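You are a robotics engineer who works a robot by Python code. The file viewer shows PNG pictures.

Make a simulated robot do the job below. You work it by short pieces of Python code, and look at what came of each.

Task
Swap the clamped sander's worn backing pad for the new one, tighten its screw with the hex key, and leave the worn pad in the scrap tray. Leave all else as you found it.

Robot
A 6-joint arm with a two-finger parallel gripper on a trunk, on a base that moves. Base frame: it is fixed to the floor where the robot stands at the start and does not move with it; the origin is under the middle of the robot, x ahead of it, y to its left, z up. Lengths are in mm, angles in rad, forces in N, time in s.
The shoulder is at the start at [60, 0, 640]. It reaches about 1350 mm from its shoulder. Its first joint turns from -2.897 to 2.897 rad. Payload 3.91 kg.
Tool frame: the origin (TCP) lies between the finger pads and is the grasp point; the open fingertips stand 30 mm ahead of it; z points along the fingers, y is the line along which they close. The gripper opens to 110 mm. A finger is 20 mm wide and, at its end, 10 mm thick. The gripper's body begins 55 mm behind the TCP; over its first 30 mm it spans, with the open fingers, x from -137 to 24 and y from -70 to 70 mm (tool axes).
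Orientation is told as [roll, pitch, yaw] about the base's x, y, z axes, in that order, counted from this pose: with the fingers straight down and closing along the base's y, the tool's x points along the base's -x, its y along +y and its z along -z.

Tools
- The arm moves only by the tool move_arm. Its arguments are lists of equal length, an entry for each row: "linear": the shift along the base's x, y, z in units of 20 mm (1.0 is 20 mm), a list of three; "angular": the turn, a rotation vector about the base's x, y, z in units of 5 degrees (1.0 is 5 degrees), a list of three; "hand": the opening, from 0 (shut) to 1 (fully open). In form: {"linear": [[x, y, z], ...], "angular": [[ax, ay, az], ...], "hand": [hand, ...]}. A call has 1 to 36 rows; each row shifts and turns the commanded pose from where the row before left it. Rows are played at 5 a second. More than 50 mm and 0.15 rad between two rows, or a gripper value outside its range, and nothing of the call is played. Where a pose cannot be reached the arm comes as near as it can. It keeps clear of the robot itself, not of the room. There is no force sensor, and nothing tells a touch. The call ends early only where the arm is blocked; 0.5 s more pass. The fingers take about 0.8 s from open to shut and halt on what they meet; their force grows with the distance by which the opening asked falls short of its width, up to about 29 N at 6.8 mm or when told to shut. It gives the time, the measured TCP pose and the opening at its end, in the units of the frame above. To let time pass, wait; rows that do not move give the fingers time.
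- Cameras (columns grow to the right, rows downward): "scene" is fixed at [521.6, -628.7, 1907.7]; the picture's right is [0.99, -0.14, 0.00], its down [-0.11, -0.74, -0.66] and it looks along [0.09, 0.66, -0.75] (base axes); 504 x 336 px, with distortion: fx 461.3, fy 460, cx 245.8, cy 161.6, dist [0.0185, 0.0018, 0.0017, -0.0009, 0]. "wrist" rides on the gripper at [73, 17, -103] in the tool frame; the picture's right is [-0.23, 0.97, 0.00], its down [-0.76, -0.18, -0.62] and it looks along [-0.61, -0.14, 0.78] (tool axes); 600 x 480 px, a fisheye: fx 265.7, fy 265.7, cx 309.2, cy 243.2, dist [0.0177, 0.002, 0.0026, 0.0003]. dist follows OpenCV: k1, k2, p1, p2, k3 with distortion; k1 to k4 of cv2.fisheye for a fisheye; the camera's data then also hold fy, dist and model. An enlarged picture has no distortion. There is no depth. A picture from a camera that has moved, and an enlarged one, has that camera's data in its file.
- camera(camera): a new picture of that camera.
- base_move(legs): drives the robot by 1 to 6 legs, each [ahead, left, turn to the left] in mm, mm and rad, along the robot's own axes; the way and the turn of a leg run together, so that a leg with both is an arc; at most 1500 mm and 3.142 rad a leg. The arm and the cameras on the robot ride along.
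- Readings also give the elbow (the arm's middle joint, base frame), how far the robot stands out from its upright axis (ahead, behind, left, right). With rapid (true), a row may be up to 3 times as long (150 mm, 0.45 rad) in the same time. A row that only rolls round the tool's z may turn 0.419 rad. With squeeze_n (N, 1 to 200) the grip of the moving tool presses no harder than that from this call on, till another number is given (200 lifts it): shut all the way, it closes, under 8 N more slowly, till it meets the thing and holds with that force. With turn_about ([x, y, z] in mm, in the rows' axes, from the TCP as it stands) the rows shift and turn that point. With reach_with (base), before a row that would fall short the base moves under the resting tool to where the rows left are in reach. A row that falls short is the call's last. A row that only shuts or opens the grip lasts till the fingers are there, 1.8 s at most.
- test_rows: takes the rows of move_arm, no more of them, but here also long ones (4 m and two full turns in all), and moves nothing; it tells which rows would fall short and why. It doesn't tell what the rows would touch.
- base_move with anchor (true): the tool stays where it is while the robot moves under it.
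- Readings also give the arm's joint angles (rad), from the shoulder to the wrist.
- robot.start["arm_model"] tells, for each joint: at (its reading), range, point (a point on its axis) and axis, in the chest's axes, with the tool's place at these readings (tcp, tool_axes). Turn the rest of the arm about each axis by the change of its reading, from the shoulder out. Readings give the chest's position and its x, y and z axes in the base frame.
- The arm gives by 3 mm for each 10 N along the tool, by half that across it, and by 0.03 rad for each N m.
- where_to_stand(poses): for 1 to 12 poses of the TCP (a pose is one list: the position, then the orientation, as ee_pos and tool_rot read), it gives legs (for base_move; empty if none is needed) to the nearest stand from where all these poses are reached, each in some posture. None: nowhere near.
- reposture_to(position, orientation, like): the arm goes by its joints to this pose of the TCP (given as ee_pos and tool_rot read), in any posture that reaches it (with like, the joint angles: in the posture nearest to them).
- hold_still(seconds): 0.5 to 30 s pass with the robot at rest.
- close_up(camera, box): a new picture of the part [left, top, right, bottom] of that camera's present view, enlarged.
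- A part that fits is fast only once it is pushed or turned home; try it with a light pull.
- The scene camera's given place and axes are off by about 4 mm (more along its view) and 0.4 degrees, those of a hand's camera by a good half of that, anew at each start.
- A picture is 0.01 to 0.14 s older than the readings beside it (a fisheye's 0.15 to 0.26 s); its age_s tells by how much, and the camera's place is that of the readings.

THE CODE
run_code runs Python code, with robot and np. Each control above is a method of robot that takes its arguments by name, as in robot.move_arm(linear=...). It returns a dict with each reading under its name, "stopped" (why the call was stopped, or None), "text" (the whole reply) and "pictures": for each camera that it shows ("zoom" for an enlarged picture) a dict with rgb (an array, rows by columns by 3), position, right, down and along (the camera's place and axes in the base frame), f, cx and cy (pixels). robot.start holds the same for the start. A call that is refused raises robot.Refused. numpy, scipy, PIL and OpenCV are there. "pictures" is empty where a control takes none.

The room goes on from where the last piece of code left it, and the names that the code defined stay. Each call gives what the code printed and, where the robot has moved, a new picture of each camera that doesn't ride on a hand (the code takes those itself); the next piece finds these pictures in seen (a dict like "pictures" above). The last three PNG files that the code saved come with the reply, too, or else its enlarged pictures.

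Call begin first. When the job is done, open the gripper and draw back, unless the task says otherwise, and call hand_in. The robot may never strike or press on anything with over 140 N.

Request:
begin()

```text
The code runs in /workdir/runs/start0.
time_s: 0.0
ee_pos: [501.2, 324.0, 1122.1]
tool_rot: [-0.002, 0.001, 0.0]
finger_gap: 109.8
joint angles: [-0.635, -0.072, 0.0, 1.553, -0.002, 1.658, 0.635]
elbow: [64.1, 4.5, 1236.9]
robot x, y, heading: [2.0, 3.5, -0.0]
stands out: [641.0, 305.0, 395.0, 305.0]
chest position: [62.3, 1.4, 639.8]
chest axes: [[1.0, 0.0, -0.0023], [0.0, 1.0, -0.001], [0.0023, 0.001, 1.0]]
at 0 s; pictures: scene
```

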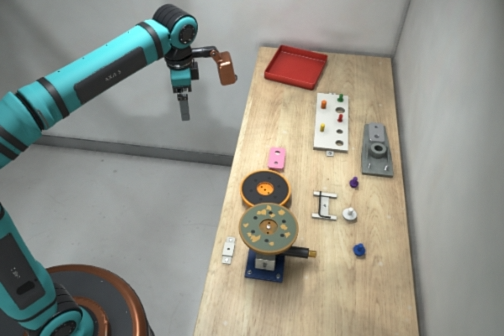

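```python
print(robot.start.keys())
for k,v in robot.start.items():
    if k!='pictures': print(k, v)
print({k:(v if k!='rgb' else v.shape) for k,v in robot.start['pictures']['scene'].items()})
from PIL import Image
r=robot.close_up(camera='scene', box=[210,160,330,290])
Image.fromarray(r['pictures']['zoom']['rgb']).save('a.png')
r=robot.close_up(camera='scene', box=[295,160,395,270])
Image.fromarray(r['pictures']['zoom']['rgb']).save('b.png')
r=robot.close_up(camera='scene', box=[250,35,410,185])
Image.fromarray(r['pictures']['zoom']['rgb']).save('c.png')
print(r['text'])
```

```text
dict_keys(['stopped', 'text', 'time_s', 'ee_pos', 'tool_rot', 'finger_gap', 'joint angles', 'elbow', 'robot x, y, heading', 'stands out', 'chest position', 'chest axes', 'pictures', 'arm_model'])
stopped None
text time_s: 0.0
ee_pos: [501.2, 324.0, 1122.1]
tool_rot: [-0.002, 0.001, 0.0]
finger_gap: 109.8
joint angles: [-0.635, -0.072, 0.0, 1.553, -0.002, 1.658, 0.635]
elbow: [64.1, 4.5, 1236.9]
robot x, y, heading: [2.0, 3.5, -0.0]
stands out: [641.0, 305.0, 395.0, 305.0]
chest position: [62.3, 1.4, 639.8]
chest axes: [[1.0, 0.0, -0.0023], [0.0, 1.0, -0.001], [0.0023, 0.001, 1.0]]
time_s 0.0
ee_pos [501.2, 324.0, 1122.1]
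tool_rot [-0.002, 0.001, 0.0]
finger_gap 109.8
joint angles [-0.635, -0.072, 0.0, 1.553, -0.002, 1.658, 0.635]
elbow [64.1, 4.5, 1236.9]
robot x, y, heading [2.0, 3.5, -0.0]
stands out [641.0, 305.0, 395.0, 305.0]
chest position [62.3, 1.4, 639.8]
chest axes [[1.0, 0.0, -0.0023], [0.0, 1.0, -0.001], [0.0023, 0.001, 1.0]]
arm_model {'at': [-0.63565, -0.07121, 0.0, 1.55387, -0.0014, 1.65736, 0.63513], 'range': [[-2.86234, 2.86234], [-1.46608, 2.05949], [0.0, 0.0], [0.03491, 2.56563], [-2.86234, 2.86234], [-2.00713, 2.00713], [-3.00197, 3.00197]], 'point': [[-1.1, -0.5, -149.3], [-1.5, -0.6, 0.7], [-12.1, -8.3, 178.0], [0.3, 1.1, 595.3], [137.3, 102.2, 657.1], [435.5, 322.2, 690.8], [435.8, 322.3, 620.8]], 'axis': [[0.0023, 0.001, -1.0], [-0.5937, 0.8047, -0.0006], [0.0, 0.0, 0.0], [-0.5937, 0.8047, -0.0006], [0.8014, 0.5913, 0.0904], [-0.5936, 0.8048, -0.002], [0.0044, 0.0007, -1.0]], 'slides': [False, False, False, False, False, False, False], 'tcp': [436.4, 322.4, 485.8], 'tool_axes': [[-1.0, -0.0004, -0.0044], [-0.0004, 1.0, 0.0007], [0.0044, 0.0007, -1.0]]}
{'position': array([ 521.6, -628.7, 1907.7]), 'right': array([ 0.99 , -0.141,  0.   ]), 'down': array([-0.1054, -0.7401, -0.6642]), 'along': array([ 0.0937,  0.6576, -0.7475]), 'f': 461.3, 'cx': 245.8, 'cy': 161.6, 'fy': 460.0, 'dist': array([ 0.0185,  0.0018,  0.0017, -0.0009,  0.    ]), 'model': 'radial', 'age_s': 0.079, 'rgb': (336, 504, 3)}
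2.21 times; it has an f, cx and cy of its own
at 0 s; pictures: a.png, b.png, c.png
```

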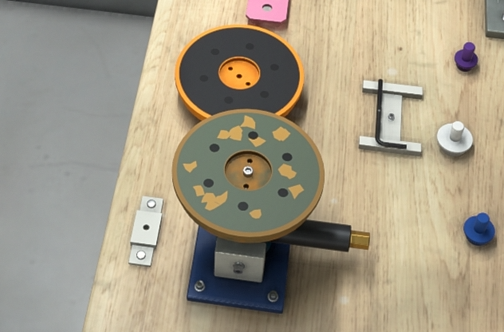

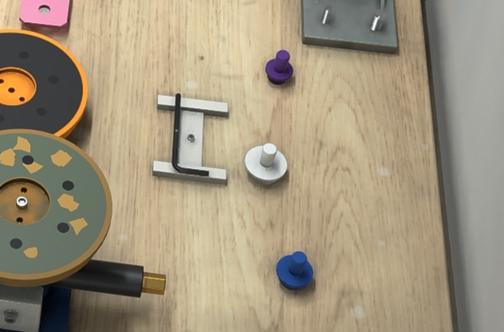

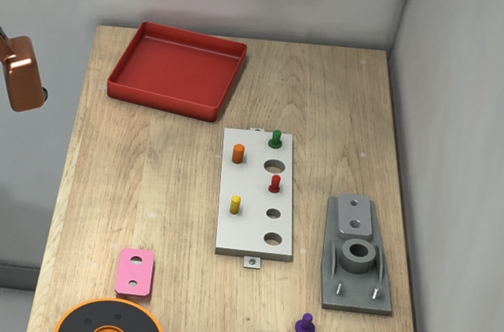

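```python
import cv2
def save(im,name,scale=1):
    a=im['rgb'] if isinstance(im,dict) else im
    i=Image.fromarray(a)
    if scale!=1: i=i.resize((int(i.width*scale),int(i.height*scale)),Image.LANCZOS)
    i.save(name)
r=robot.close_up(camera='scene', box=[232,195,316,251]); save(r['pictures']['zoom'],'a.png',2)
print({k:(v if k!='rgb' else v.shape) for k,v in r['pictures']['zoom'].items()})
r=robot.close_up(camera='scene', box=[282,178,366,234]); save(r['pictures']['zoom'],'b.png',2)
r=robot.camera(camera='wrist'); save(r['pictures']['wrist'],'c.png',1.5)
print({k:(v if k!='rgb' else v.shape) for k,v in r['pictures']['wrist'].items()})
print(r['text'])
```

```text
{'position': array([ 521.6, -628.7, 1907.7]), 'right': array([ 0.99 , -0.141,  0.   ]), 'down': array([-0.1054, -0.7401, -0.6642]), 'along': array([ 0.0937,  0.6576, -0.7475]), 'f': 2733.0, 'cx': 84.7, 'cy': -198.6, 'age_s': 0.079, 'rgb': (332, 504, 3)}
{'position': array([ 429.1,  342.2, 1225.6]), 'right': array([ 0.2262,  0.974 , -0.0026]), 'down': array([ 0.7619, -0.1753,  0.6236]), 'along': array([ 0.6069, -0.1431, -0.7818]), 'f': 265.7, 'cx': 309.2, 'cy': 243.2, 'fy': 265.7, 'dist': array([0.0177, 0.002 , 0.0026, 0.0003]), 'model': 'fisheye', 'age_s': 0.242, 'rgb': (480, 600, 3)}
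taken
at 0 s; pictures: a.png, b.png, c.png
```

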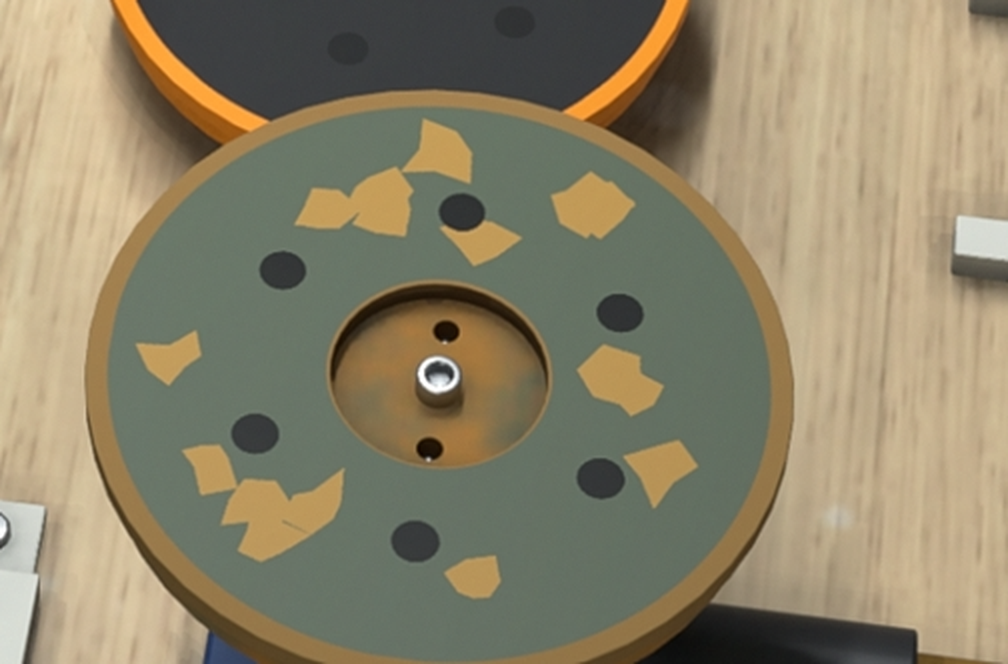

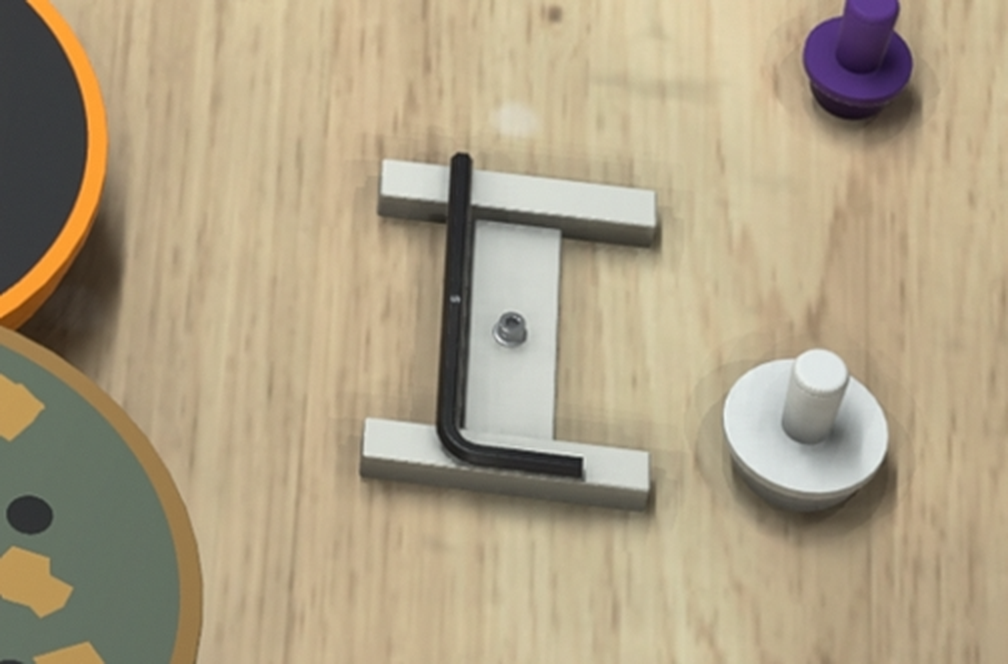

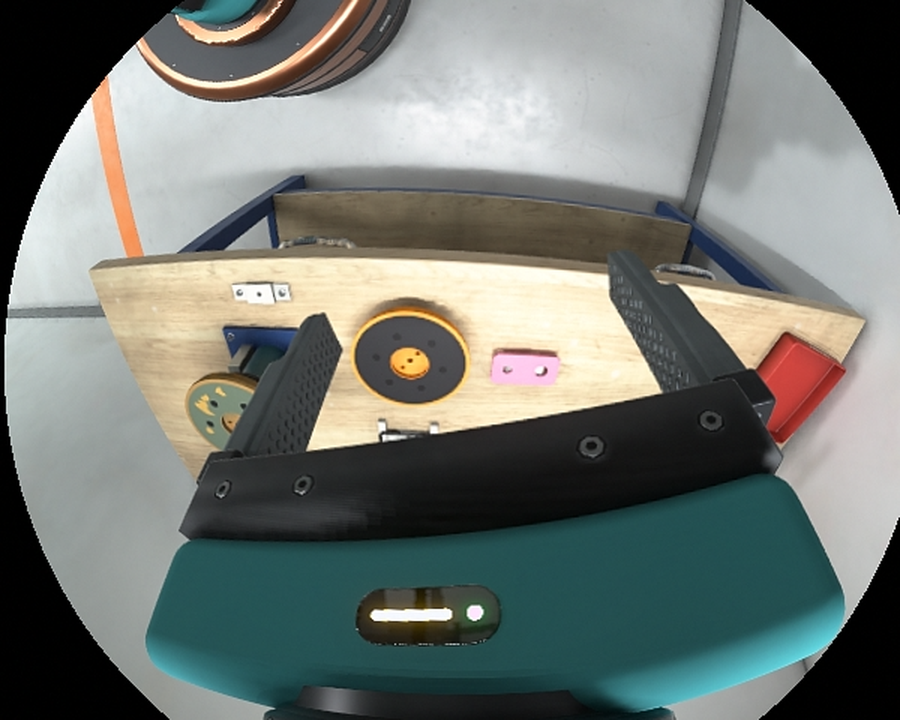

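```python
from scipy.spatial.transform import Rotation as Rot
np.set_printoptions(precision=2,suppress=True,linewidth=150)
def ray(p,u,v):
    f=p['f']; fy=p.get('fy',f)
    K=np.array([[f,0,p['cx']],[0,fy,p['cy']],[0,0,1.]])
    pt=np.array([[[u,v]]],float)
    if p.get('model')=='fisheye':
        xd=(u-p['cx'])/f; yd=(v-p['cy'])/fy; td=np.hypot(xd,yd); k=p['dist']; t=td
        for _ in range(20): t=td/(1+k[0]*t**2+k[1]*t**4+k[2]*t**6+k[3]*t**8)
        s=np.sin(t)/max(td,1e-9); c=np.array([xd*s,yd*s,np.cos(t)])
    elif 'dist' in p and p['dist'] is not None:
        x,y=cv2.undistortPoints(pt,K,np.array(p['dist']))[0,0]; c=np.array([x,y,1])
    else:
        c=np.array([(u-p['cx'])/f,(v-p['cy'])/fy,1])
    d=c[0]*p['right']+c[1]*p['down']+c[2]*p['along']
    return np.array(p['position'],float),d/np.linalg.norm(d)
def proj(p,X):
    X=np.atleast_2d(np.array(X,float))-p['position']
    c=np.stack([X@p['right'],X@p['down'],X@p['along']],1)
    f=p['f']; fy=p.get('fy',f)
    if p.get('model')=='fisheye':
        r=np.hypot(c[:,0],c[:,1]); t=np.arctan2(r,c[:,2]); k=p['dist']
        td=t*(1+k[0]*t**2+k[1]*t**4+k[2]*t**6+k[3]*t**8)
        x=c[:,0]/r*td; y=c[:,1]/r*td
    else:
        x=c[:,0]/c[:,2]; y=c[:,1]/c[:,2]
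        if 'dist' in p and p['dist'] is not None:
            k1,k2,p1,p2,k3=p['dist']; r2=x*x+y*y; g=1+k1*r2+k2*r2**2+k3*r2**3
            x,y=x*g+2*p1*x*y+p2*(r2+2*x*x), y*g+p1*(r2+2*y*y)+2*p2*x*y
    return np.stack([x*f+p['cx'],y*fy+p['cy']],1).squeeze()
def tri(rays):
    A=np.zeros((3,3));b=np.zeros(3)
    for o,d in rays:
        M=np.eye(3)-np.outer(d,d);A+=M;b+=M@o
    X=np.linalg.solve(A,b)
    return X,[float(np.linalg.norm((np.eye(3)-np.outer(d,d))@(X-o))) for o,d in rays]
def onz(p,u,v,z):
    o,d=ray(p,u,v); return o+d*(z-o[2])/d[2]
S0=robot.start['pictures']['scene']; W0=r['pictures']['wrist']
for n,s,w in [('newpad',(265.4,189),(273.3,241.3)),('plate',(229.5,250),(259/1.5,294/1.5)),('pinkhole',(277.5,152.5),(541/1.5,370/1.5)),('table far-left corner',(260.5,47),(865/1.5,320/1.5))]:
    print(n,tri([ray(S0,*s),ray(W0,*w)]))
```

```text
newpad (array([704.29, 204.31, 835.49]), [7.193245906095918, 7.193245906095946])
plate (array([576.7 ,  31.3 , 802.23]), [6.5857041577681885, 6.585704157767937])
pinkhole (array([770.4 , 362.63, 816.75]), [6.94747003935827, 6.947470039358635])
table far-left corner (array([809.17, 968.42, 807.31]), [7.809281805911389, 7.809281805911154])
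at 0 s; pictures: none, as the robot has not moved
```

```python
R0=np.diag([-1.,1,-1])
def rpy2R(rpy): return Rot.from_euler('xyz',rpy).as_matrix()@R0
def R2rpy(R): return Rot.from_matrix(R@R0).as_euler('xyz')
class St: pass
st=St(); st.p=np.array(robot.start['ee_pos'],float); st.R=rpy2R(robot.start['tool_rot']); st.h=1.0; st.last=robot.start
def meas(r=None):
    r=r or st.last
    return np.array(r['ee_pos'],float), rpy2R(r['tool_rot'])
def rows_to(p0,Ra,p1,Rb,step=30,astep=0.1,n=None):
    dv=Rot.from_matrix(Rb@Ra.T).as_rotvec(); dp=p1-p0
    n=n or max(1,int(np.ceil(max(np.linalg.norm(dp)/step,np.linalg.norm(dv)/astep)-1e-9)))
    return [list(dp/n/20)]*n,[list(np.degrees(dv)/n/5)]*n
def play(lin,ang,hand,quiet=False,**kw):
    r=None
    for i in range(0,len(lin),36):
        l,a,h=lin[i:i+36],ang[i:i+36],hand[i:i+36]
        r=robot.move_arm(linear=[[float(x) for x in v] for v in l],angular=[[float(x) for x in v] for v in a],hand=[float(x) for x in h],**kw)
        st.last=r
        for ll,aa in zip(l,a):
            st.p=st.p+np.array(ll)*20; st.R=Rot.from_rotvec(np.radians(np.array(aa)*5)).as_matrix()@st.R
        st.h=h[-1]
        if r['stopped']:
            print('STOPPED',r['text']); st.p,st.R=meas(); break
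    if not quiet: show()
    return r
def show():
    r=st.last; p,R=meas()
    print('t',r['time_s'],'pos',p,'rot',r['tool_rot'],'gap',r['finger_gap'],'err',p-st.p,'aerr(mrad)',1000*Rot.from_matrix(R@st.R.T).as_rotvec(),'q',r['joint angles'])
def goto(p=None,R=None,hand=None,step=30,astep=0.1,n=None,extra=0,quiet=False,**kw):
    p=st.p if p is None else np.array(p,float)
    if R is None: R=st.R
    R=np.array(R,float)
    if R.shape==(3,): R=rpy2R(R)
    l,a=rows_to(st.p,st.R,p,R,step,astep,n)
    l=l+[[0,0,0]]*extra; a=a+[[0,0,0]]*extra
    return play(l,a,[st.h if hand is None else hand]*len(l),quiet=quiet,**kw)
def test(p,R):
    R=np.array(R,float)
    if R.shape==(3,): R=rpy2R(R)
    l,a=rows_to(st.p,st.R,np.array(p,float),R,n=10)
    print(robot.test_rows(linear=[[float(x) for x in v] for v in l],angular=[[float(x) for x in v] for v in a],hand=[st.h]*10)['text'])
def wrist():
    r=robot.camera(camera='wrist'); p=r['pictures']['wrist']; p['tcp']=meas(); return p
def zoom(box,cam='wrist'):
    r=robot.close_up(camera=cam,box=[int(round(b)) for b in box]); p=r['pictures']['zoom']; p['tcp']=meas(); return p
test([620,20,1100],[0,0,0])
r=goto([620,20,1100],[0,0,0]); print(r['text']); print(r['pictures'].keys())
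W1=wrist(); save(W1,'a.png',1.5)
```

```text
every row is in reach
t 3.6 pos [ 618.1   20.5 1099.5] rot [-0.002, 0.003, 0.0] gap 109.8 err [-1.9  0.5 -0.5] aerr(mrad) [-2.  3.  0.] q [-0.04, -0.058, 0.0, 1.58, -0.002, 1.618, 0.038]
time_s: 3.6
ee_pos: [618.1, 20.5, 1099.5]
tool_rot: [-0.002, 0.003, 0.0]
finger_gap: 109.8
joint angles: [-0.04, -0.058, 0.0, 1.58, -0.002, 1.618, 0.038]
elbow: [75.8, 2.4, 1234.6]
joints allow a turn about the tool's z of: [2.967, -2.967]
robot x, y, heading: [2.0, 3.5, -0.0]
stands out: [758.0, 305.0, 305.0, 305.0]
chest position: [61.9, 0.4, 639.5]
chest axes: [[1.0, 0.0, -0.0027], [0.0, 1.0, -0.0001], [0.0027, 0.0001, 1.0]]
dict_keys([])
at 4 s; pictures: scene, a.png
```

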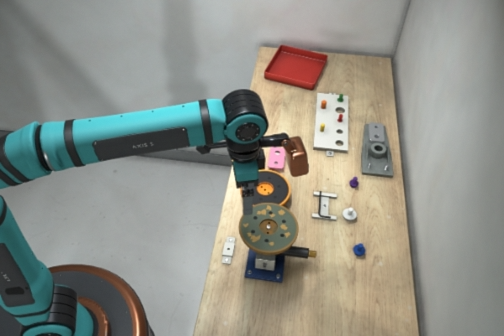

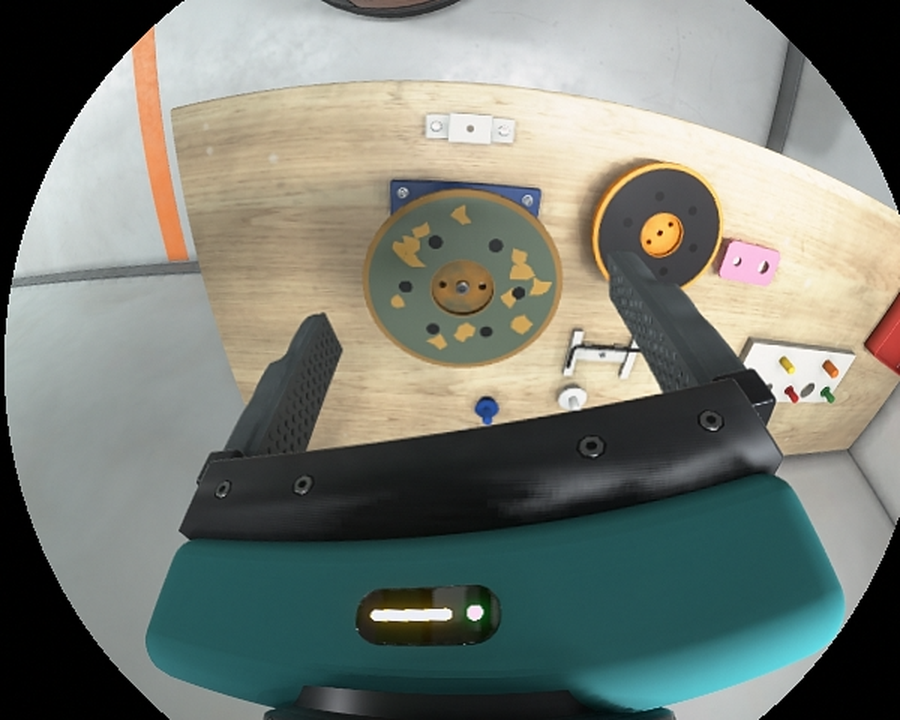

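```python
print(tri([ray(S0,268.3,227),ray(W1,462/1.5,287/1.5)]))
print(tri([ray(W0,259/1.5,294/1.5),ray(W1,470/1.5,128/1.5)]))
print(tri([ray(W0,410/1.5,362/1.5),ray(W1,661/1.5,234/1.5)]))
Z1=zoom([233,115,383,255]); save(Z1,'a.png',1.5)
print({k:(v if k!='rgb' else v.shape) for k,v in Z1.items()})
Z2=zoom([275,60,355,120]); save(Z2,'b.png',1.5)
Z3=zoom([390,100,490,200]); save(Z3,'c.png',1.5)
```

```text
(array([673.48,   4.22, 937.  ]), [6.037958248149142, 6.037958248149178])
(array([579.57,  37.29, 809.96]), [1.0827502766813926, 1.0827502766814596])
(array([708.91, 207.21, 838.88]), [0.9219948182461485, 0.9219948182461201])
{'position': array([ 546.4,   39.1, 1203.3]), 'right': array([ 0.23,  0.97, -0.  ]), 'down': array([ 0.76, -0.18,  0.62]), 'along': array([ 0.61, -0.14, -0.78]), 'f': 956.6, 'cx': 304.8, 'cy': 534.7, 'age_s': 0.225, 'rgb': (600, 600, 3), 'tcp': (array([ 618.1,   20.5, 1099.5]), array([[-1., -0., -0.],
       [ 0.,  1., -0.],
       [ 0., -0., -1.]]))}
at 4 s; pictures: a.png, b.png, c.png
```

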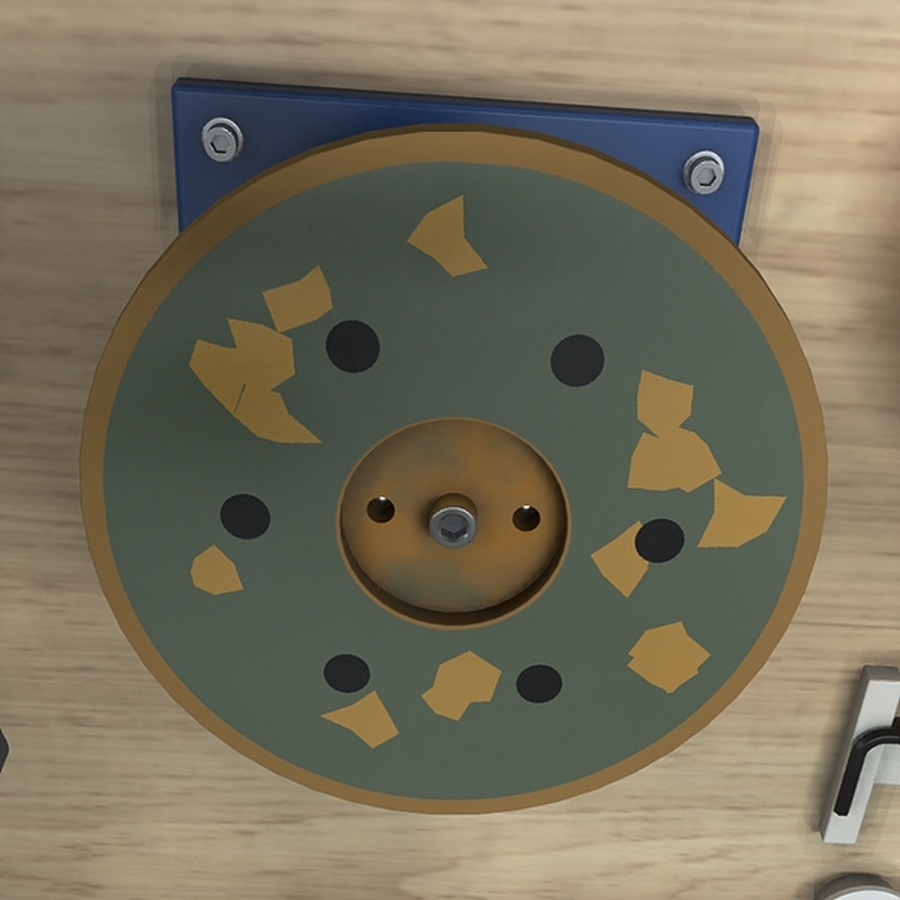

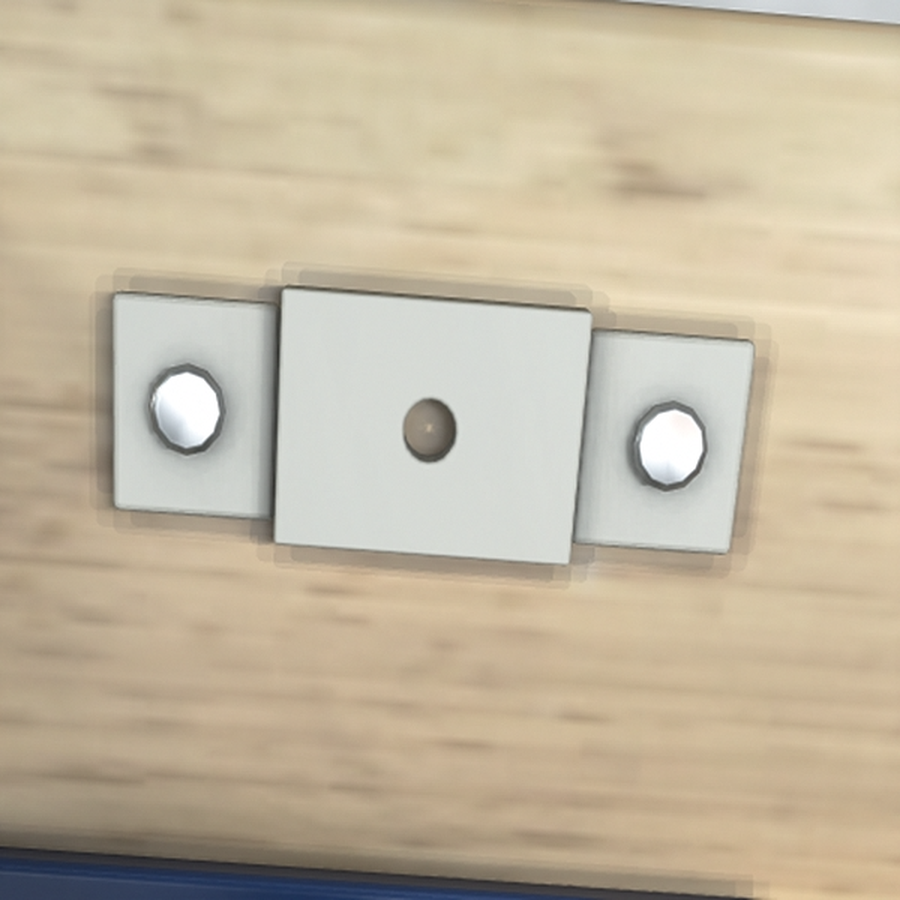

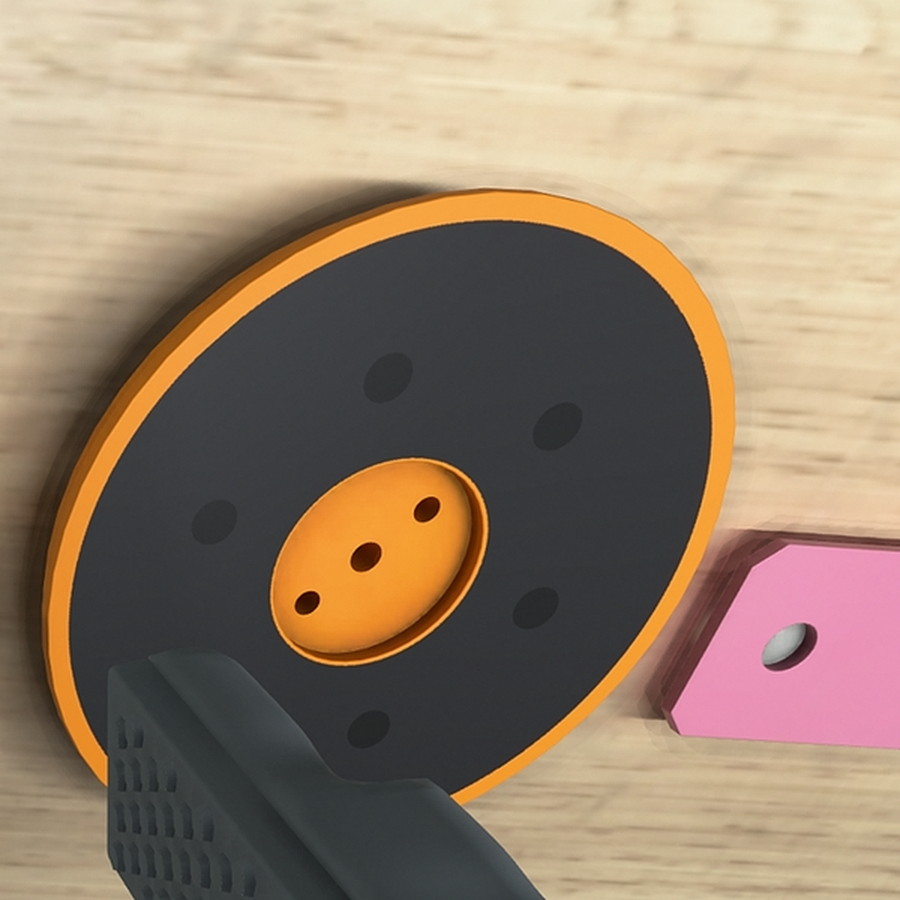

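```python
from scipy import ndimage as ndi
def zoom_at(X,half=40,W=None):
    W=W or wrist()
    u,v=proj(W,X)
    u=min(max(u,half),600-half); v=min(max(v,half),480-half)
    return zoom([u-half,v-half,u+half,v+half])
def dark_blobs(Z,amin=150,amax=20000):
    g=Z['rgb'].astype(float); G=g[...,1]
    G=cv2.GaussianBlur(G,(0,0),1.0)
    bg=np.median(G); out=[]
    return G
dots_px=np.array([[352,346],[577,360],[659,540],[539,683],[346,673],[245,516]])/1.5
D0=np.array([onz(Z1,u,v,942) for u,v in dots_px]); print(D0, D0.mean(0))
goto([660,10,1060],[0,0,0.9])
W2=wrist(); save(W2,'a.png',1.5)
Z=zoom_at(D0.mean(0),80,W2); Z2=Z
im=Z['rgb'].copy()
for u,v in proj(Z,D0): cv2.circle(im,(int(u),int(v)),3,(255,0,0),-1)
save(im,'b.png',1.5)
```

```text
[[638.65  -2.85 942.  ]
 [650.73  37.37 942.  ]
 [691.45  46.98 942.  ]
 [720.1   16.56 942.  ]
 [708.09 -23.75 942.  ]
 [667.33 -33.23 942.  ]] [679.39   6.85 942.  ]
t 5.9 pos [ 657.7   10.  1060.1] rot [0.004, 0.003, 0.9] gap 109.8 err [-2.3  0.   0.1] aerr(mrad) [ 0.14  5.   -0.01] q [-0.016, 0.002, 0.0, 1.59, 0.0, 1.552, -0.883]
at 6 s; pictures: scene, a.png, b.png
```

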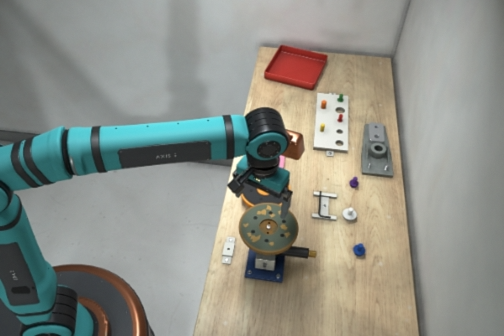

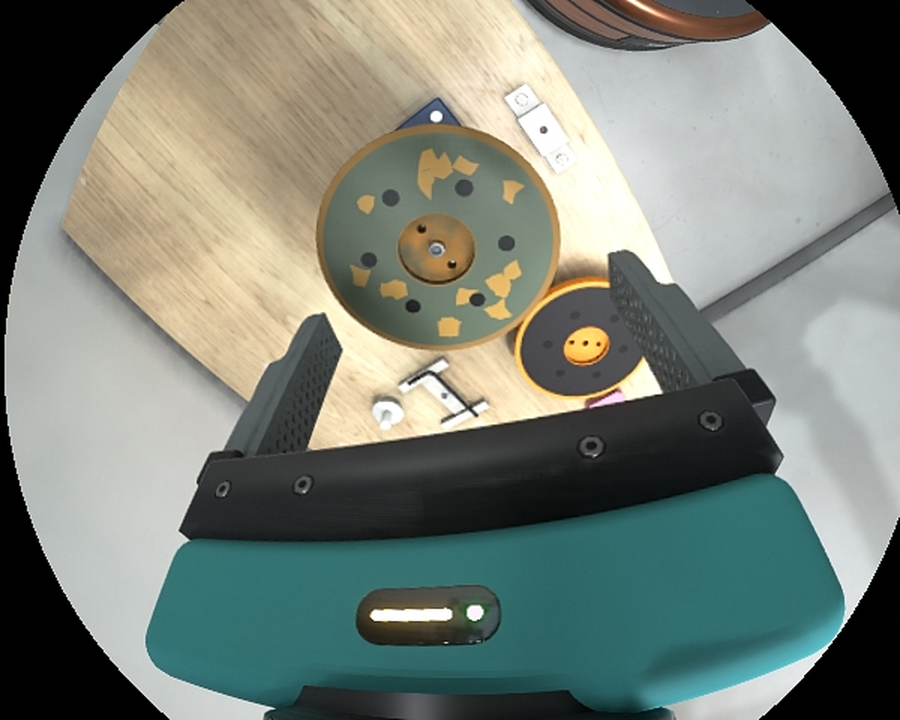

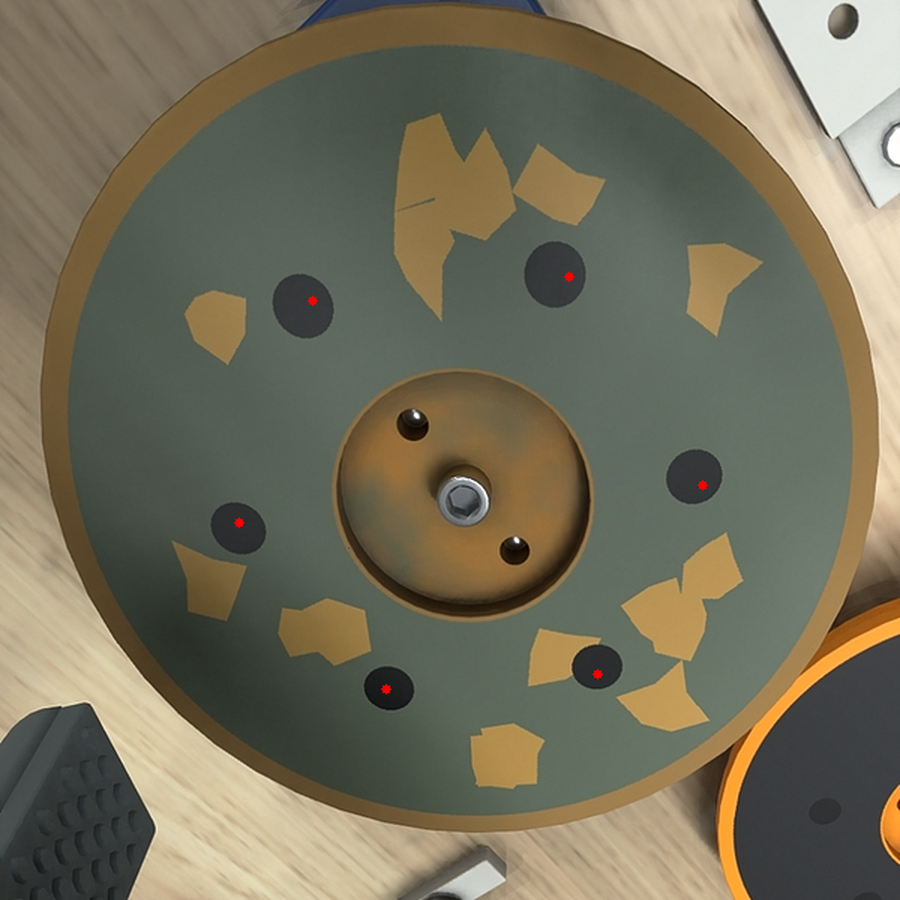

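```python
def still(s=0.5):
    st.last=robot.hold_still(seconds=s); return st.last
still(0.6); show()
W2=wrist()
Z=zoom_at(D0.mean(0),80,W2); Z2=Z
im=Z['rgb'].copy()
for u,v in proj(Z,D0): cv2.circle(im,(int(u),int(v)),3,(255,0,0),-1)
save(im,'b.png',1.5)
print(W2['position'],W2['right'],W2['age_s'])
np.set_printoptions(precision=4,suppress=True,linewidth=150)
print(W2['position'],W2['right'],W2['down'],W2['along'])
np.set_printoptions(precision=2,suppress=True,linewidth=150)
```

```text
t 6.5 pos [ 657.6   10.  1060.3] rot [0.003, 0.004, 0.897] gap 109.8 err [-2.4  0.   0.3] aerr(mrad) [-1.26  4.84 -3.01] q [-0.016, 0.002, 0.0, 1.59, 0.0, 1.552, -0.881]
[ 600.2  -36.9 1162.5] [-0.62  0.78  0.  ] 0.245
[ 600.2  -36.9 1162.5] [-0.6201  0.7845  0.0008] [0.6155 0.486  0.6205] [ 0.4863  0.3852 -0.7842]
at 6 s; pictures: scene, b.png
```

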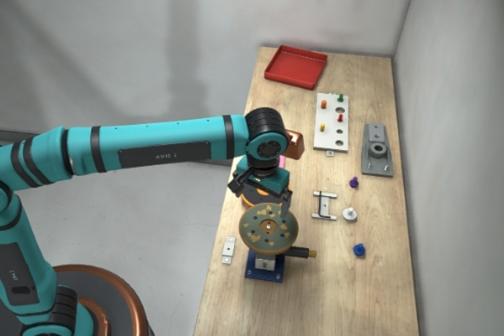

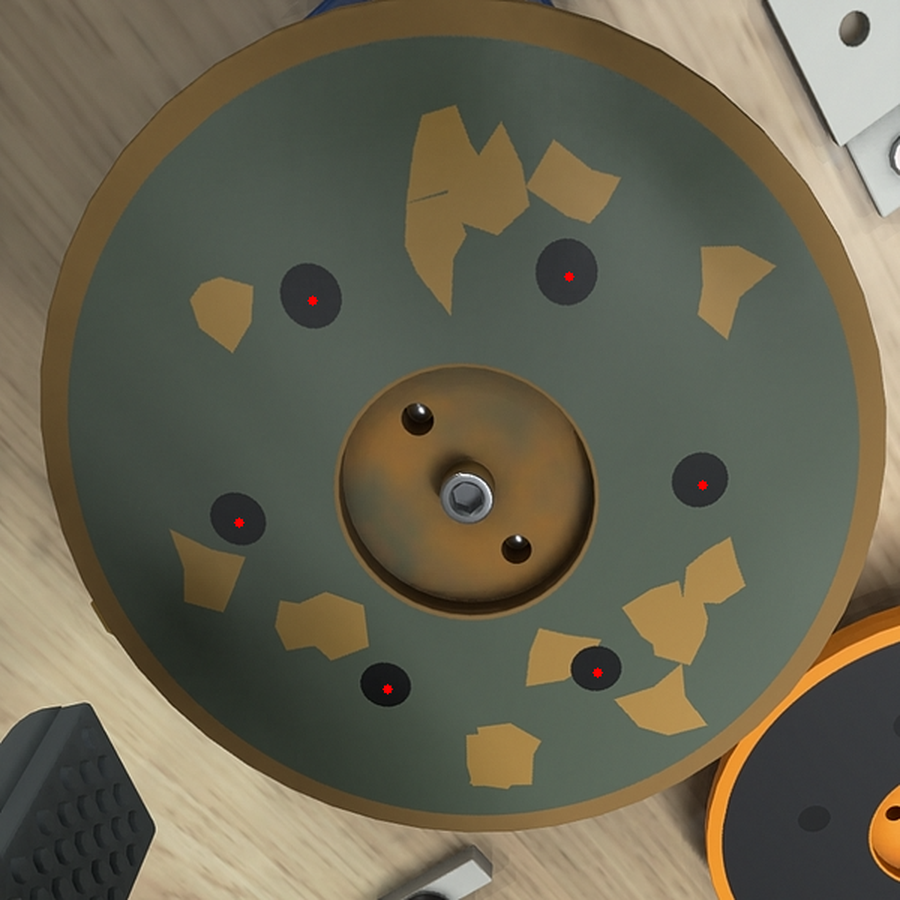

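```python
def find_dot(X,W,rad_mm=5.0,dbg=None):
    u,v=proj(W,X)
    if not(35<u<565 and 35<v<445): return None
    Z=zoom([u-30,v-30,u+30,v+30])
    uu,vv=proj(Z,X); rp=rad_mm*Z['f']/((X-Z['position'])@Z['along'])
    g=cv2.GaussianBlur(Z['rgb'][...,1].astype(np.float32),(0,0),1.5)
    yy,xx=np.mgrid[:g.shape[0],:g.shape[1]]
    rr=np.hypot(xx-uu,yy-vv)
    if not (rr<rp*0.35).any(): return None
    inn=np.median(g[rr<rp*0.35]); out=np.percentile(g[(rr>rp*1.5)&(rr<rp*2.0)],30)
    if out-inn<15: return None
    m=g<(inn+out)/2; lab,n=ndi.label(m); l=lab[int(vv),int(uu)]
    if l==0: return None
    mm=ndi.binary_fill_holes(lab==l); A=mm.sum()
    if not 0.4<A/(np.pi*rp*rp)<1.6: return None
    cs,_=cv2.findContours(mm.astype(np.uint8),cv2.RETR_EXTERNAL,cv2.CHAIN_APPROX_NONE)
    e=cv2.fitEllipse(cs[0]); 
    if abs(np.pi*e[1][0]*e[1][1]/4/A-1)>0.06: return None
    cy,cx=ndi.center_of_mass(mm)
    return np.array([(cx-Z['cx'])/Z['f'],(cy-Z['cy'])/Z['f']])
views=[]
def add_view():
    still(0.6); W=wrist(); obs={}
    for i,X in enumerate(D0):
        o=find_dot(X,W)
        if o is not None: obs[i]=o
    views.append(dict(W=W,obs=obs)); print(len(views),list(obs))
add_view()
for p,rot in [([680,10,1010],[0,0,0.9]),([680,10,1010],[0,0,0]),([680,10,1010],[0,0,-0.9]),([680,10,1010],[0,0,-1.8]),([680,20,1100],[0,0,-1.8]),([640,20,1080],[0,0,-0.5]),([640,-20,1040],[0.3,-0.3,0]),([720,30,1040],[-0.2,0.3,0.3]),([680,10,1040],[0,0,1.9])]:
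    goto(p,rot); add_view()
save(views[2]['W'],'a.png',1.5)
```

```text
1 [0, 1, 2, 3, 4, 5]
t 8.1 pos [ 678.6    8.8 1009.9] rot [0.003, 0.004, 0.897] gap 109.8 err [-1.4 -1.2 -0.1] aerr(mrad) [-1.26  4.84 -3.01] q [-0.016, 0.035, 0.0, 1.642, 0.0, 1.466, -0.881]
2 [0, 1, 2, 3, 4, 5]
t 10.9 pos [ 677.9   10.3 1010.7] rot [0.001, 0.003, 0.0] gap 109.8 err [-2.1  0.3  0.7] aerr(mrad) [ 1.  3. -0.] q [-0.016, 0.033, 0.0, 1.646, 0.002, 1.463, 0.012]
3 [0, 1, 2, 3, 4, 5]
t 13.7 pos [ 679.4   10.1 1009.6] rot [0.003, 0.002, -0.899] gap 109.8 err [-0.6  0.1 -0.4] aerr(mrad) [ 3.43 -1.11  1.  ] q [-0.014, 0.033, 0.0, 1.644, 0.003, 1.461, 0.913]
4 [0, 1, 2, 3, 4, 5]
t 16.5 pos [ 679.6    9.  1012.2] rot [-0.003, -0.002, -1.801] gap 109.8 err [-0.4 -1.   2.2] aerr(mrad) [-1.26  3.38 -1.  ] q [-0.016, 0.035, 0.0, 1.641, -0.002, 1.464, 1.817]
5 [0, 1, 2, 3, 4, 5]
t 18.4 pos [ 679.3   22.7 1102.3] rot [-0.003, -0.001, -1.8] gap 109.8 err [-0.7  2.7  2.3] aerr(mrad) [-0.29  3.15 -0.  ] q [-0.037, 0.044, 0.0, 1.464, -0.002, 1.634, 1.836]
6 [0, 1, 2, 3, 4, 5]
t 22.0 pos [ 639.4   19.9 1082.3] rot [-0.004, -0.004, -0.498] gap 109.8 err [-0.6 -0.1  2.3] aerr(mrad) [-5.43 -1.6   1.99] q [-0.037, -0.031, 0.0, 1.585, -0.005, 1.581, 0.536]
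7 [0, 1, 2, 3, 4, 5]
t 24.5 pos [ 638.6  -20.3 1042.4] rot [0.3, -0.301, -0.003] gap 109.8 err [-1.4 -0.3  2.4] aerr(mrad) [-0. -1. -3.] q [0.155, -0.12, 0.0, 1.782, 0.363, 1.246, -0.276]
8 [0, 1, 2, 3, 4, 5]
t 27.4 pos [ 718.1   31.8 1042.3] rot [-0.202, 0.297, 0.301] gap 109.8 err [-1.9  1.8  2.3] aerr(mrad) [-0.94 -3.43  1.59] q [-0.124, 0.185, 0.0, 1.426, -0.257, 1.778, -0.227]
9 [0, 1, 2, 3, 4, 5]
t 31.8 pos [ 675.1    9.8 1041.5] rot [-0.001, 0.001, 1.898] gap 109.8 err [-4.9 -0.2  1.5] aerr(mrad) [-0.62 -1.27 -2.  ] q [-0.017, 0.03, 0.0, 1.593, -0.002, 1.515, -1.881]
10 [0, 1, 2, 3, 4, 5]
at 32 s; pictures: scene, a.png
```

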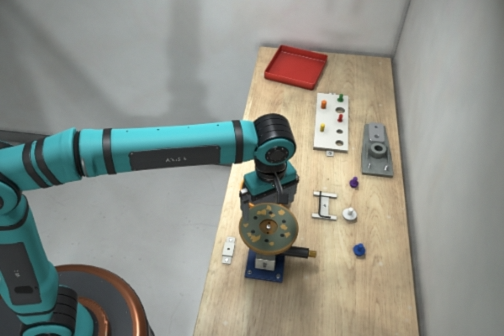

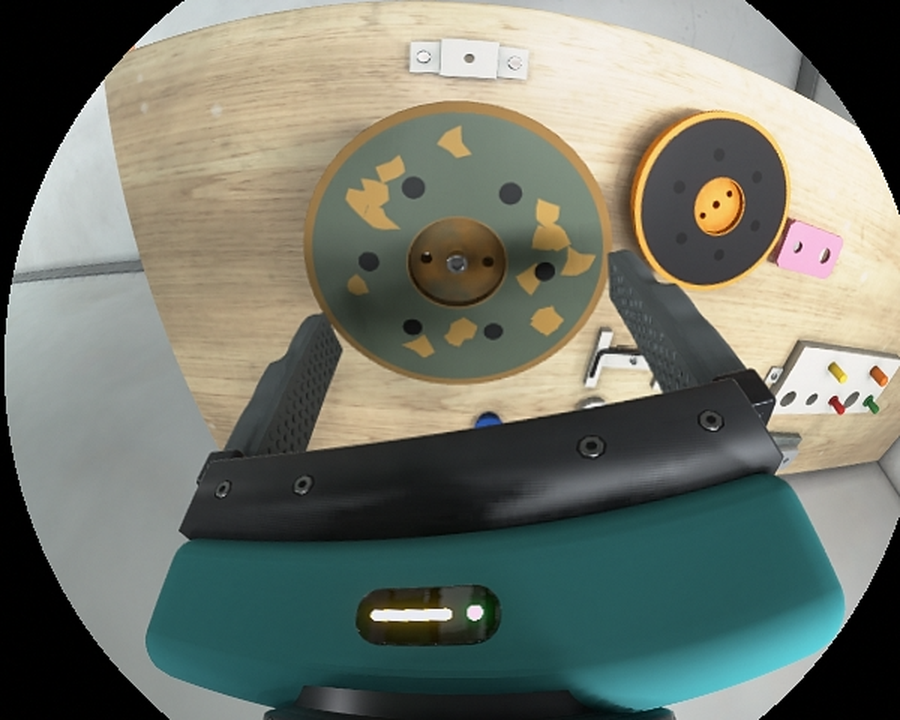

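```python
from scipy.optimize import least_squares
def camR(p): 
    M=np.stack([p['right'],p['down'],p['along']],1); U,_,Vt=np.linalg.svd(M); return U@Vt
def fit(pose_noise=True):
    nv=len(views)
    def res(x):
        dR=Rot.from_rotvec(x[:3]*1e-3).as_matrix(); dt=x[3:6]; P=x[6:24].reshape(6,3); out=[x[:3]/5,x[3:6]/3]
        for k,v in enumerate(views):
            Rc=camR(v['W']); o=v['W']['position']+Rc@dt; Rc=Rc@dR
            if pose_noise:
                e=x[24+6*k:30+6*k]; t=v['W']['tcp'][0]; E=Rot.from_rotvec(e[:3]*1e-3).as_matrix()
                o=t+E@(o-t)+e[3:]; Rc=E@Rc; out+= [e[:3]/1.5,e[3:]/0.2]
            for i,ob in v['obs'].items():
                c=(P[i]-o)@Rc; out.append((c[:2]/c[2]-ob)/0.0003)
        return np.concatenate(out)
    x0=np.r_[np.zeros(6),D0.ravel(),np.zeros(6*nv if pose_noise else 0)]
    s=least_squares(res,x0); return s
for pn in (False,True):
    s=fit(pn); print(pn,s.x[:6],2*s.cost,len(s.fun)); P=s.x[6:24].reshape(6,3); print(P,P.mean(0),np.linalg.norm(P-P.mean(0),axis=1))
print(s.x[24:].reshape(-1,6))
cov=np.linalg.inv(s.jac.T@s.jac); print(np.sqrt(np.diag(cov))[:9])
```

```text
False [-10.8   13.43 -11.54  -2.54  -1.41  -2.03] 6219.837744899118 126
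[[638.81  -4.37 943.12]
 [650.23  36.04 943.06]
 [690.98  46.48 943.17]
 [720.31  16.32 943.39]
 [708.78 -24.12 943.49]
 [668.07 -34.39 943.39]] [679.53   5.99 943.27] [42.02 41.97 42.07 42.07 41.98 41.98]
True [-1.08  1.19  0.14 -0.72 -0.46  0.54] 128.88828674143627 186
[[638.84  -3.67 942.03]
 [650.85  36.33 942.01]
 [691.44  45.99 942.05]
 [720.05  15.56 942.15]
 [708.02 -24.42 942.12]
 [667.42 -34.01 942.1 ]] [679.44   5.96 942.08] [41.73 41.7  41.79 41.73 41.72 41.74]
[[ 1.13 -1.44 -0.65  0.07  0.21  0.47]
 [-2.88  1.76  0.61 -0.58 -0.95 -0.32]
 [ 0.52  0.05 -2.28 -0.07 -0.2  -0.11]
 [ 0.71 -0.64  0.15  0.22  0.28  0.32]
 [ 0.5   1.18 -1.45 -0.51 -0.09 -0.19]
 [-1.74  1.25  0.06 -0.13 -0.15  0.3 ]
 [ 2.41 -1.17  1.39  0.35  0.29 -0.29]
 [-0.92 -0.    1.48  0.35  0.07 -0.15]
 [ 1.72 -0.68 -0.21  0.02  0.38 -0.1 ]
 [ 0.45 -2.2   0.7   0.27  0.14  0.08]]
[1.01 1.98 2.49 0.3  0.38 0.62 0.13 0.15 0.45]
at 32 s; pictures: none, as the robot has not moved
```

```python
CAL=s.x[:6].copy(); DOTS=P.copy()
def fix(p):
    q=dict(p); Rc=camR(p); q['position']=p['position']+Rc@CAL[3:]; Rc=Rc@Rot.from_rotvec(CAL[:3]*1e-3).as_matrix()
    q['right'],q['down'],q['along']=Rc.T; return q
show()
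for d in [(0,0,0),(0,0,0),(1,0,0),(1,0,0),(1,0,0),(-1,0,0),(-1,0,0),(-1,0,0),(0,1,0),(0,1,0),(0,-1,0),(0,-1,0),(0,0,1),(0,0,1),(0,0,-1),(0,0,-1)]:
    goto(st.p+np.array(d),quiet=True); still(0.5); print(d,end=' '); show()
```

```text
t 32.4 pos [ 675.2    9.8 1041.5] rot [-0.001, 0.004, 1.896] gap 109.8 err [-4.8 -0.2  1.5] aerr(mrad) [-3.47 -2.23 -4.  ] q [-0.017, 0.03, 0.0, 1.593, -0.002, 1.515, -1.88]
(0, 0, 0) t 33.1 pos [ 675.3    9.9 1041.5] rot [-0.001, 0.004, 1.896] gap 109.8 err [-4.7 -0.1  1.5] aerr(mrad) [-3.47 -2.23 -4.  ] q [-0.017, 0.03, 0.0, 1.593, -0.002, 1.515, -1.878]
(0, 0, 0) t 33.9 pos [ 675.3    9.9 1041.5] rot [-0.001, 0.004, 1.896] gap 109.8 err [-4.7 -0.1  1.5] aerr(mrad) [-3.47 -2.23 -4.  ] q [-0.017, 0.03, 0.0, 1.593, -0.002, 1.515, -1.878]
(1, 0, 0) t 35.1 pos [ 678.2   11.7 1041.6] rot [-0.001, 0.004, 1.896] gap 109.8 err [-2.8  1.7  1.6] aerr(mrad) [-3.47 -2.23 -4.  ] q [-0.016, 0.031, 0.0, 1.59, -0.002, 1.517, -1.88]
(1, 0, 0) t 36.2 pos [ 678.4   10.  1041.4] rot [-0.001, 0.004, 1.896] gap 109.8 err [-3.6 -0.   1.4] aerr(mrad) [-3.47 -2.23 -4.  ] q [-0.016, 0.033, 0.0, 1.588, -0.002, 1.517, -1.88]
(1, 0, 0) t 37.2 pos [ 679.3   10.4 1041.8] rot [-0.001, 0.004, 1.896] gap 109.8 err [-3.7  0.4  1.8] aerr(mrad) [-3.47 -2.23 -4.  ] q [-0.016, 0.035, 0.0, 1.585, -0.002, 1.518, -1.88]
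(-1, 0, 0) t 38.7 pos [ 679.4    9.7 1042.7] rot [-0.001, 0.004, 1.896] gap 109.8 err [-2.6 -0.3  2.7] aerr(mrad) [-3.47 -2.23 -4.  ] q [-0.016, 0.035, 0.0, 1.583, -0.002, 1.52, -1.88]
(-1, 0, 0) t 40.3 pos [ 679.1   10.7 1042.6] rot [-0.001, 0.004, 1.896] gap 109.8 err [-1.9  0.7  2.6] aerr(mrad) [-3.47 -2.23 -4.  ] q [-0.016, 0.035, 0.0, 1.587, -0.002, 1.518, -1.88]
(-1, 0, 0) t 41.3 pos [ 676.9    9.8 1041.5] rot [-0.001, 0.004, 1.896] gap 109.8 err [-3.1 -0.2  1.5] aerr(mrad) [-3.47 -2.23 -4.  ] q [-0.016, 0.031, 0.0, 1.59, -0.002, 1.517, -1.88]
(0, 1, 0) t 42.2 pos [ 677.9   10.7 1041.4] rot [-0.001, 0.004, 1.896] gap 109.8 err [-2.1 -0.3  1.4] aerr(mrad) [-3.47 -2.23 -4.  ] q [-0.017, 0.031, 0.0, 1.59, -0.002, 1.517, -1.878]
(0, 1, 0) t 43.4 pos [ 676.3   10.9 1041.4] rot [-0.001, 0.004, 1.896] gap 109.8 err [-3.7 -1.1  1.4] aerr(mrad) [-3.47 -2.23 -4.  ] q [-0.019, 0.031, 0.0, 1.592, -0.002, 1.515, -1.876]
(0, -1, 0) t 44.2 pos [ 676.3   10.9 1041.4] rot [-0.001, 0.004, 1.896] gap 109.8 err [-3.7 -0.1  1.4] aerr(mrad) [-3.47 -2.23 -4.  ] q [-0.019, 0.031, 0.0, 1.592, -0.002, 1.515, -1.876]
(0, -1, 0) t 45.3 pos [ 676.5   10.5 1042.1] rot [-0.001, 0.004, 1.896] gap 109.8 err [-3.5  0.5  2.1] aerr(mrad) [-3.47 -2.23 -4.  ] q [-0.019, 0.03, 0.0, 1.592, -0.002, 1.517, -1.878]
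(0, 0, 1) t 46.3 pos [ 678.1   10.3 1043.2] rot [-0.001, 0.004, 1.896] gap 109.8 err [-1.9  0.3  2.2] aerr(mrad) [-3.47 -2.23 -4.  ] q [-0.017, 0.031, 0.0, 1.588, -0.002, 1.518, -1.878]
(0, 0, 1) t 47.4 pos [ 679.1   11.2 1044.4] rot [-0.001, 0.004, 1.896] gap 109.8 err [-0.9  1.2  2.4] aerr(mrad) [-3.47 -2.23 -4.  ] q [-0.017, 0.031, 0.0, 1.585, -0.002, 1.522, -1.878]
(0, 0, -1) t 48.3 pos [ 677.6    9.5 1042.9] rot [-0.001, 0.004, 1.896] gap 109.8 err [-2.4 -0.5  1.9] aerr(mrad) [-3.47 -2.23 -4.  ] q [-0.017, 0.031, 0.0, 1.588, -0.002, 1.52, -1.878]
(0, 0, -1) t 49.3 pos [ 677.7    9.5 1042. ] rot [-0.001, 0.004, 1.896] gap 109.8 err [-2.3 -0.5  2. ] aerr(mrad) [-3.47 -2.23 -4.  ] q [-0.016, 0.031, 0.0, 1.59, -0.002, 1.517, -1.88]
at 49 s; pictures: scene
```

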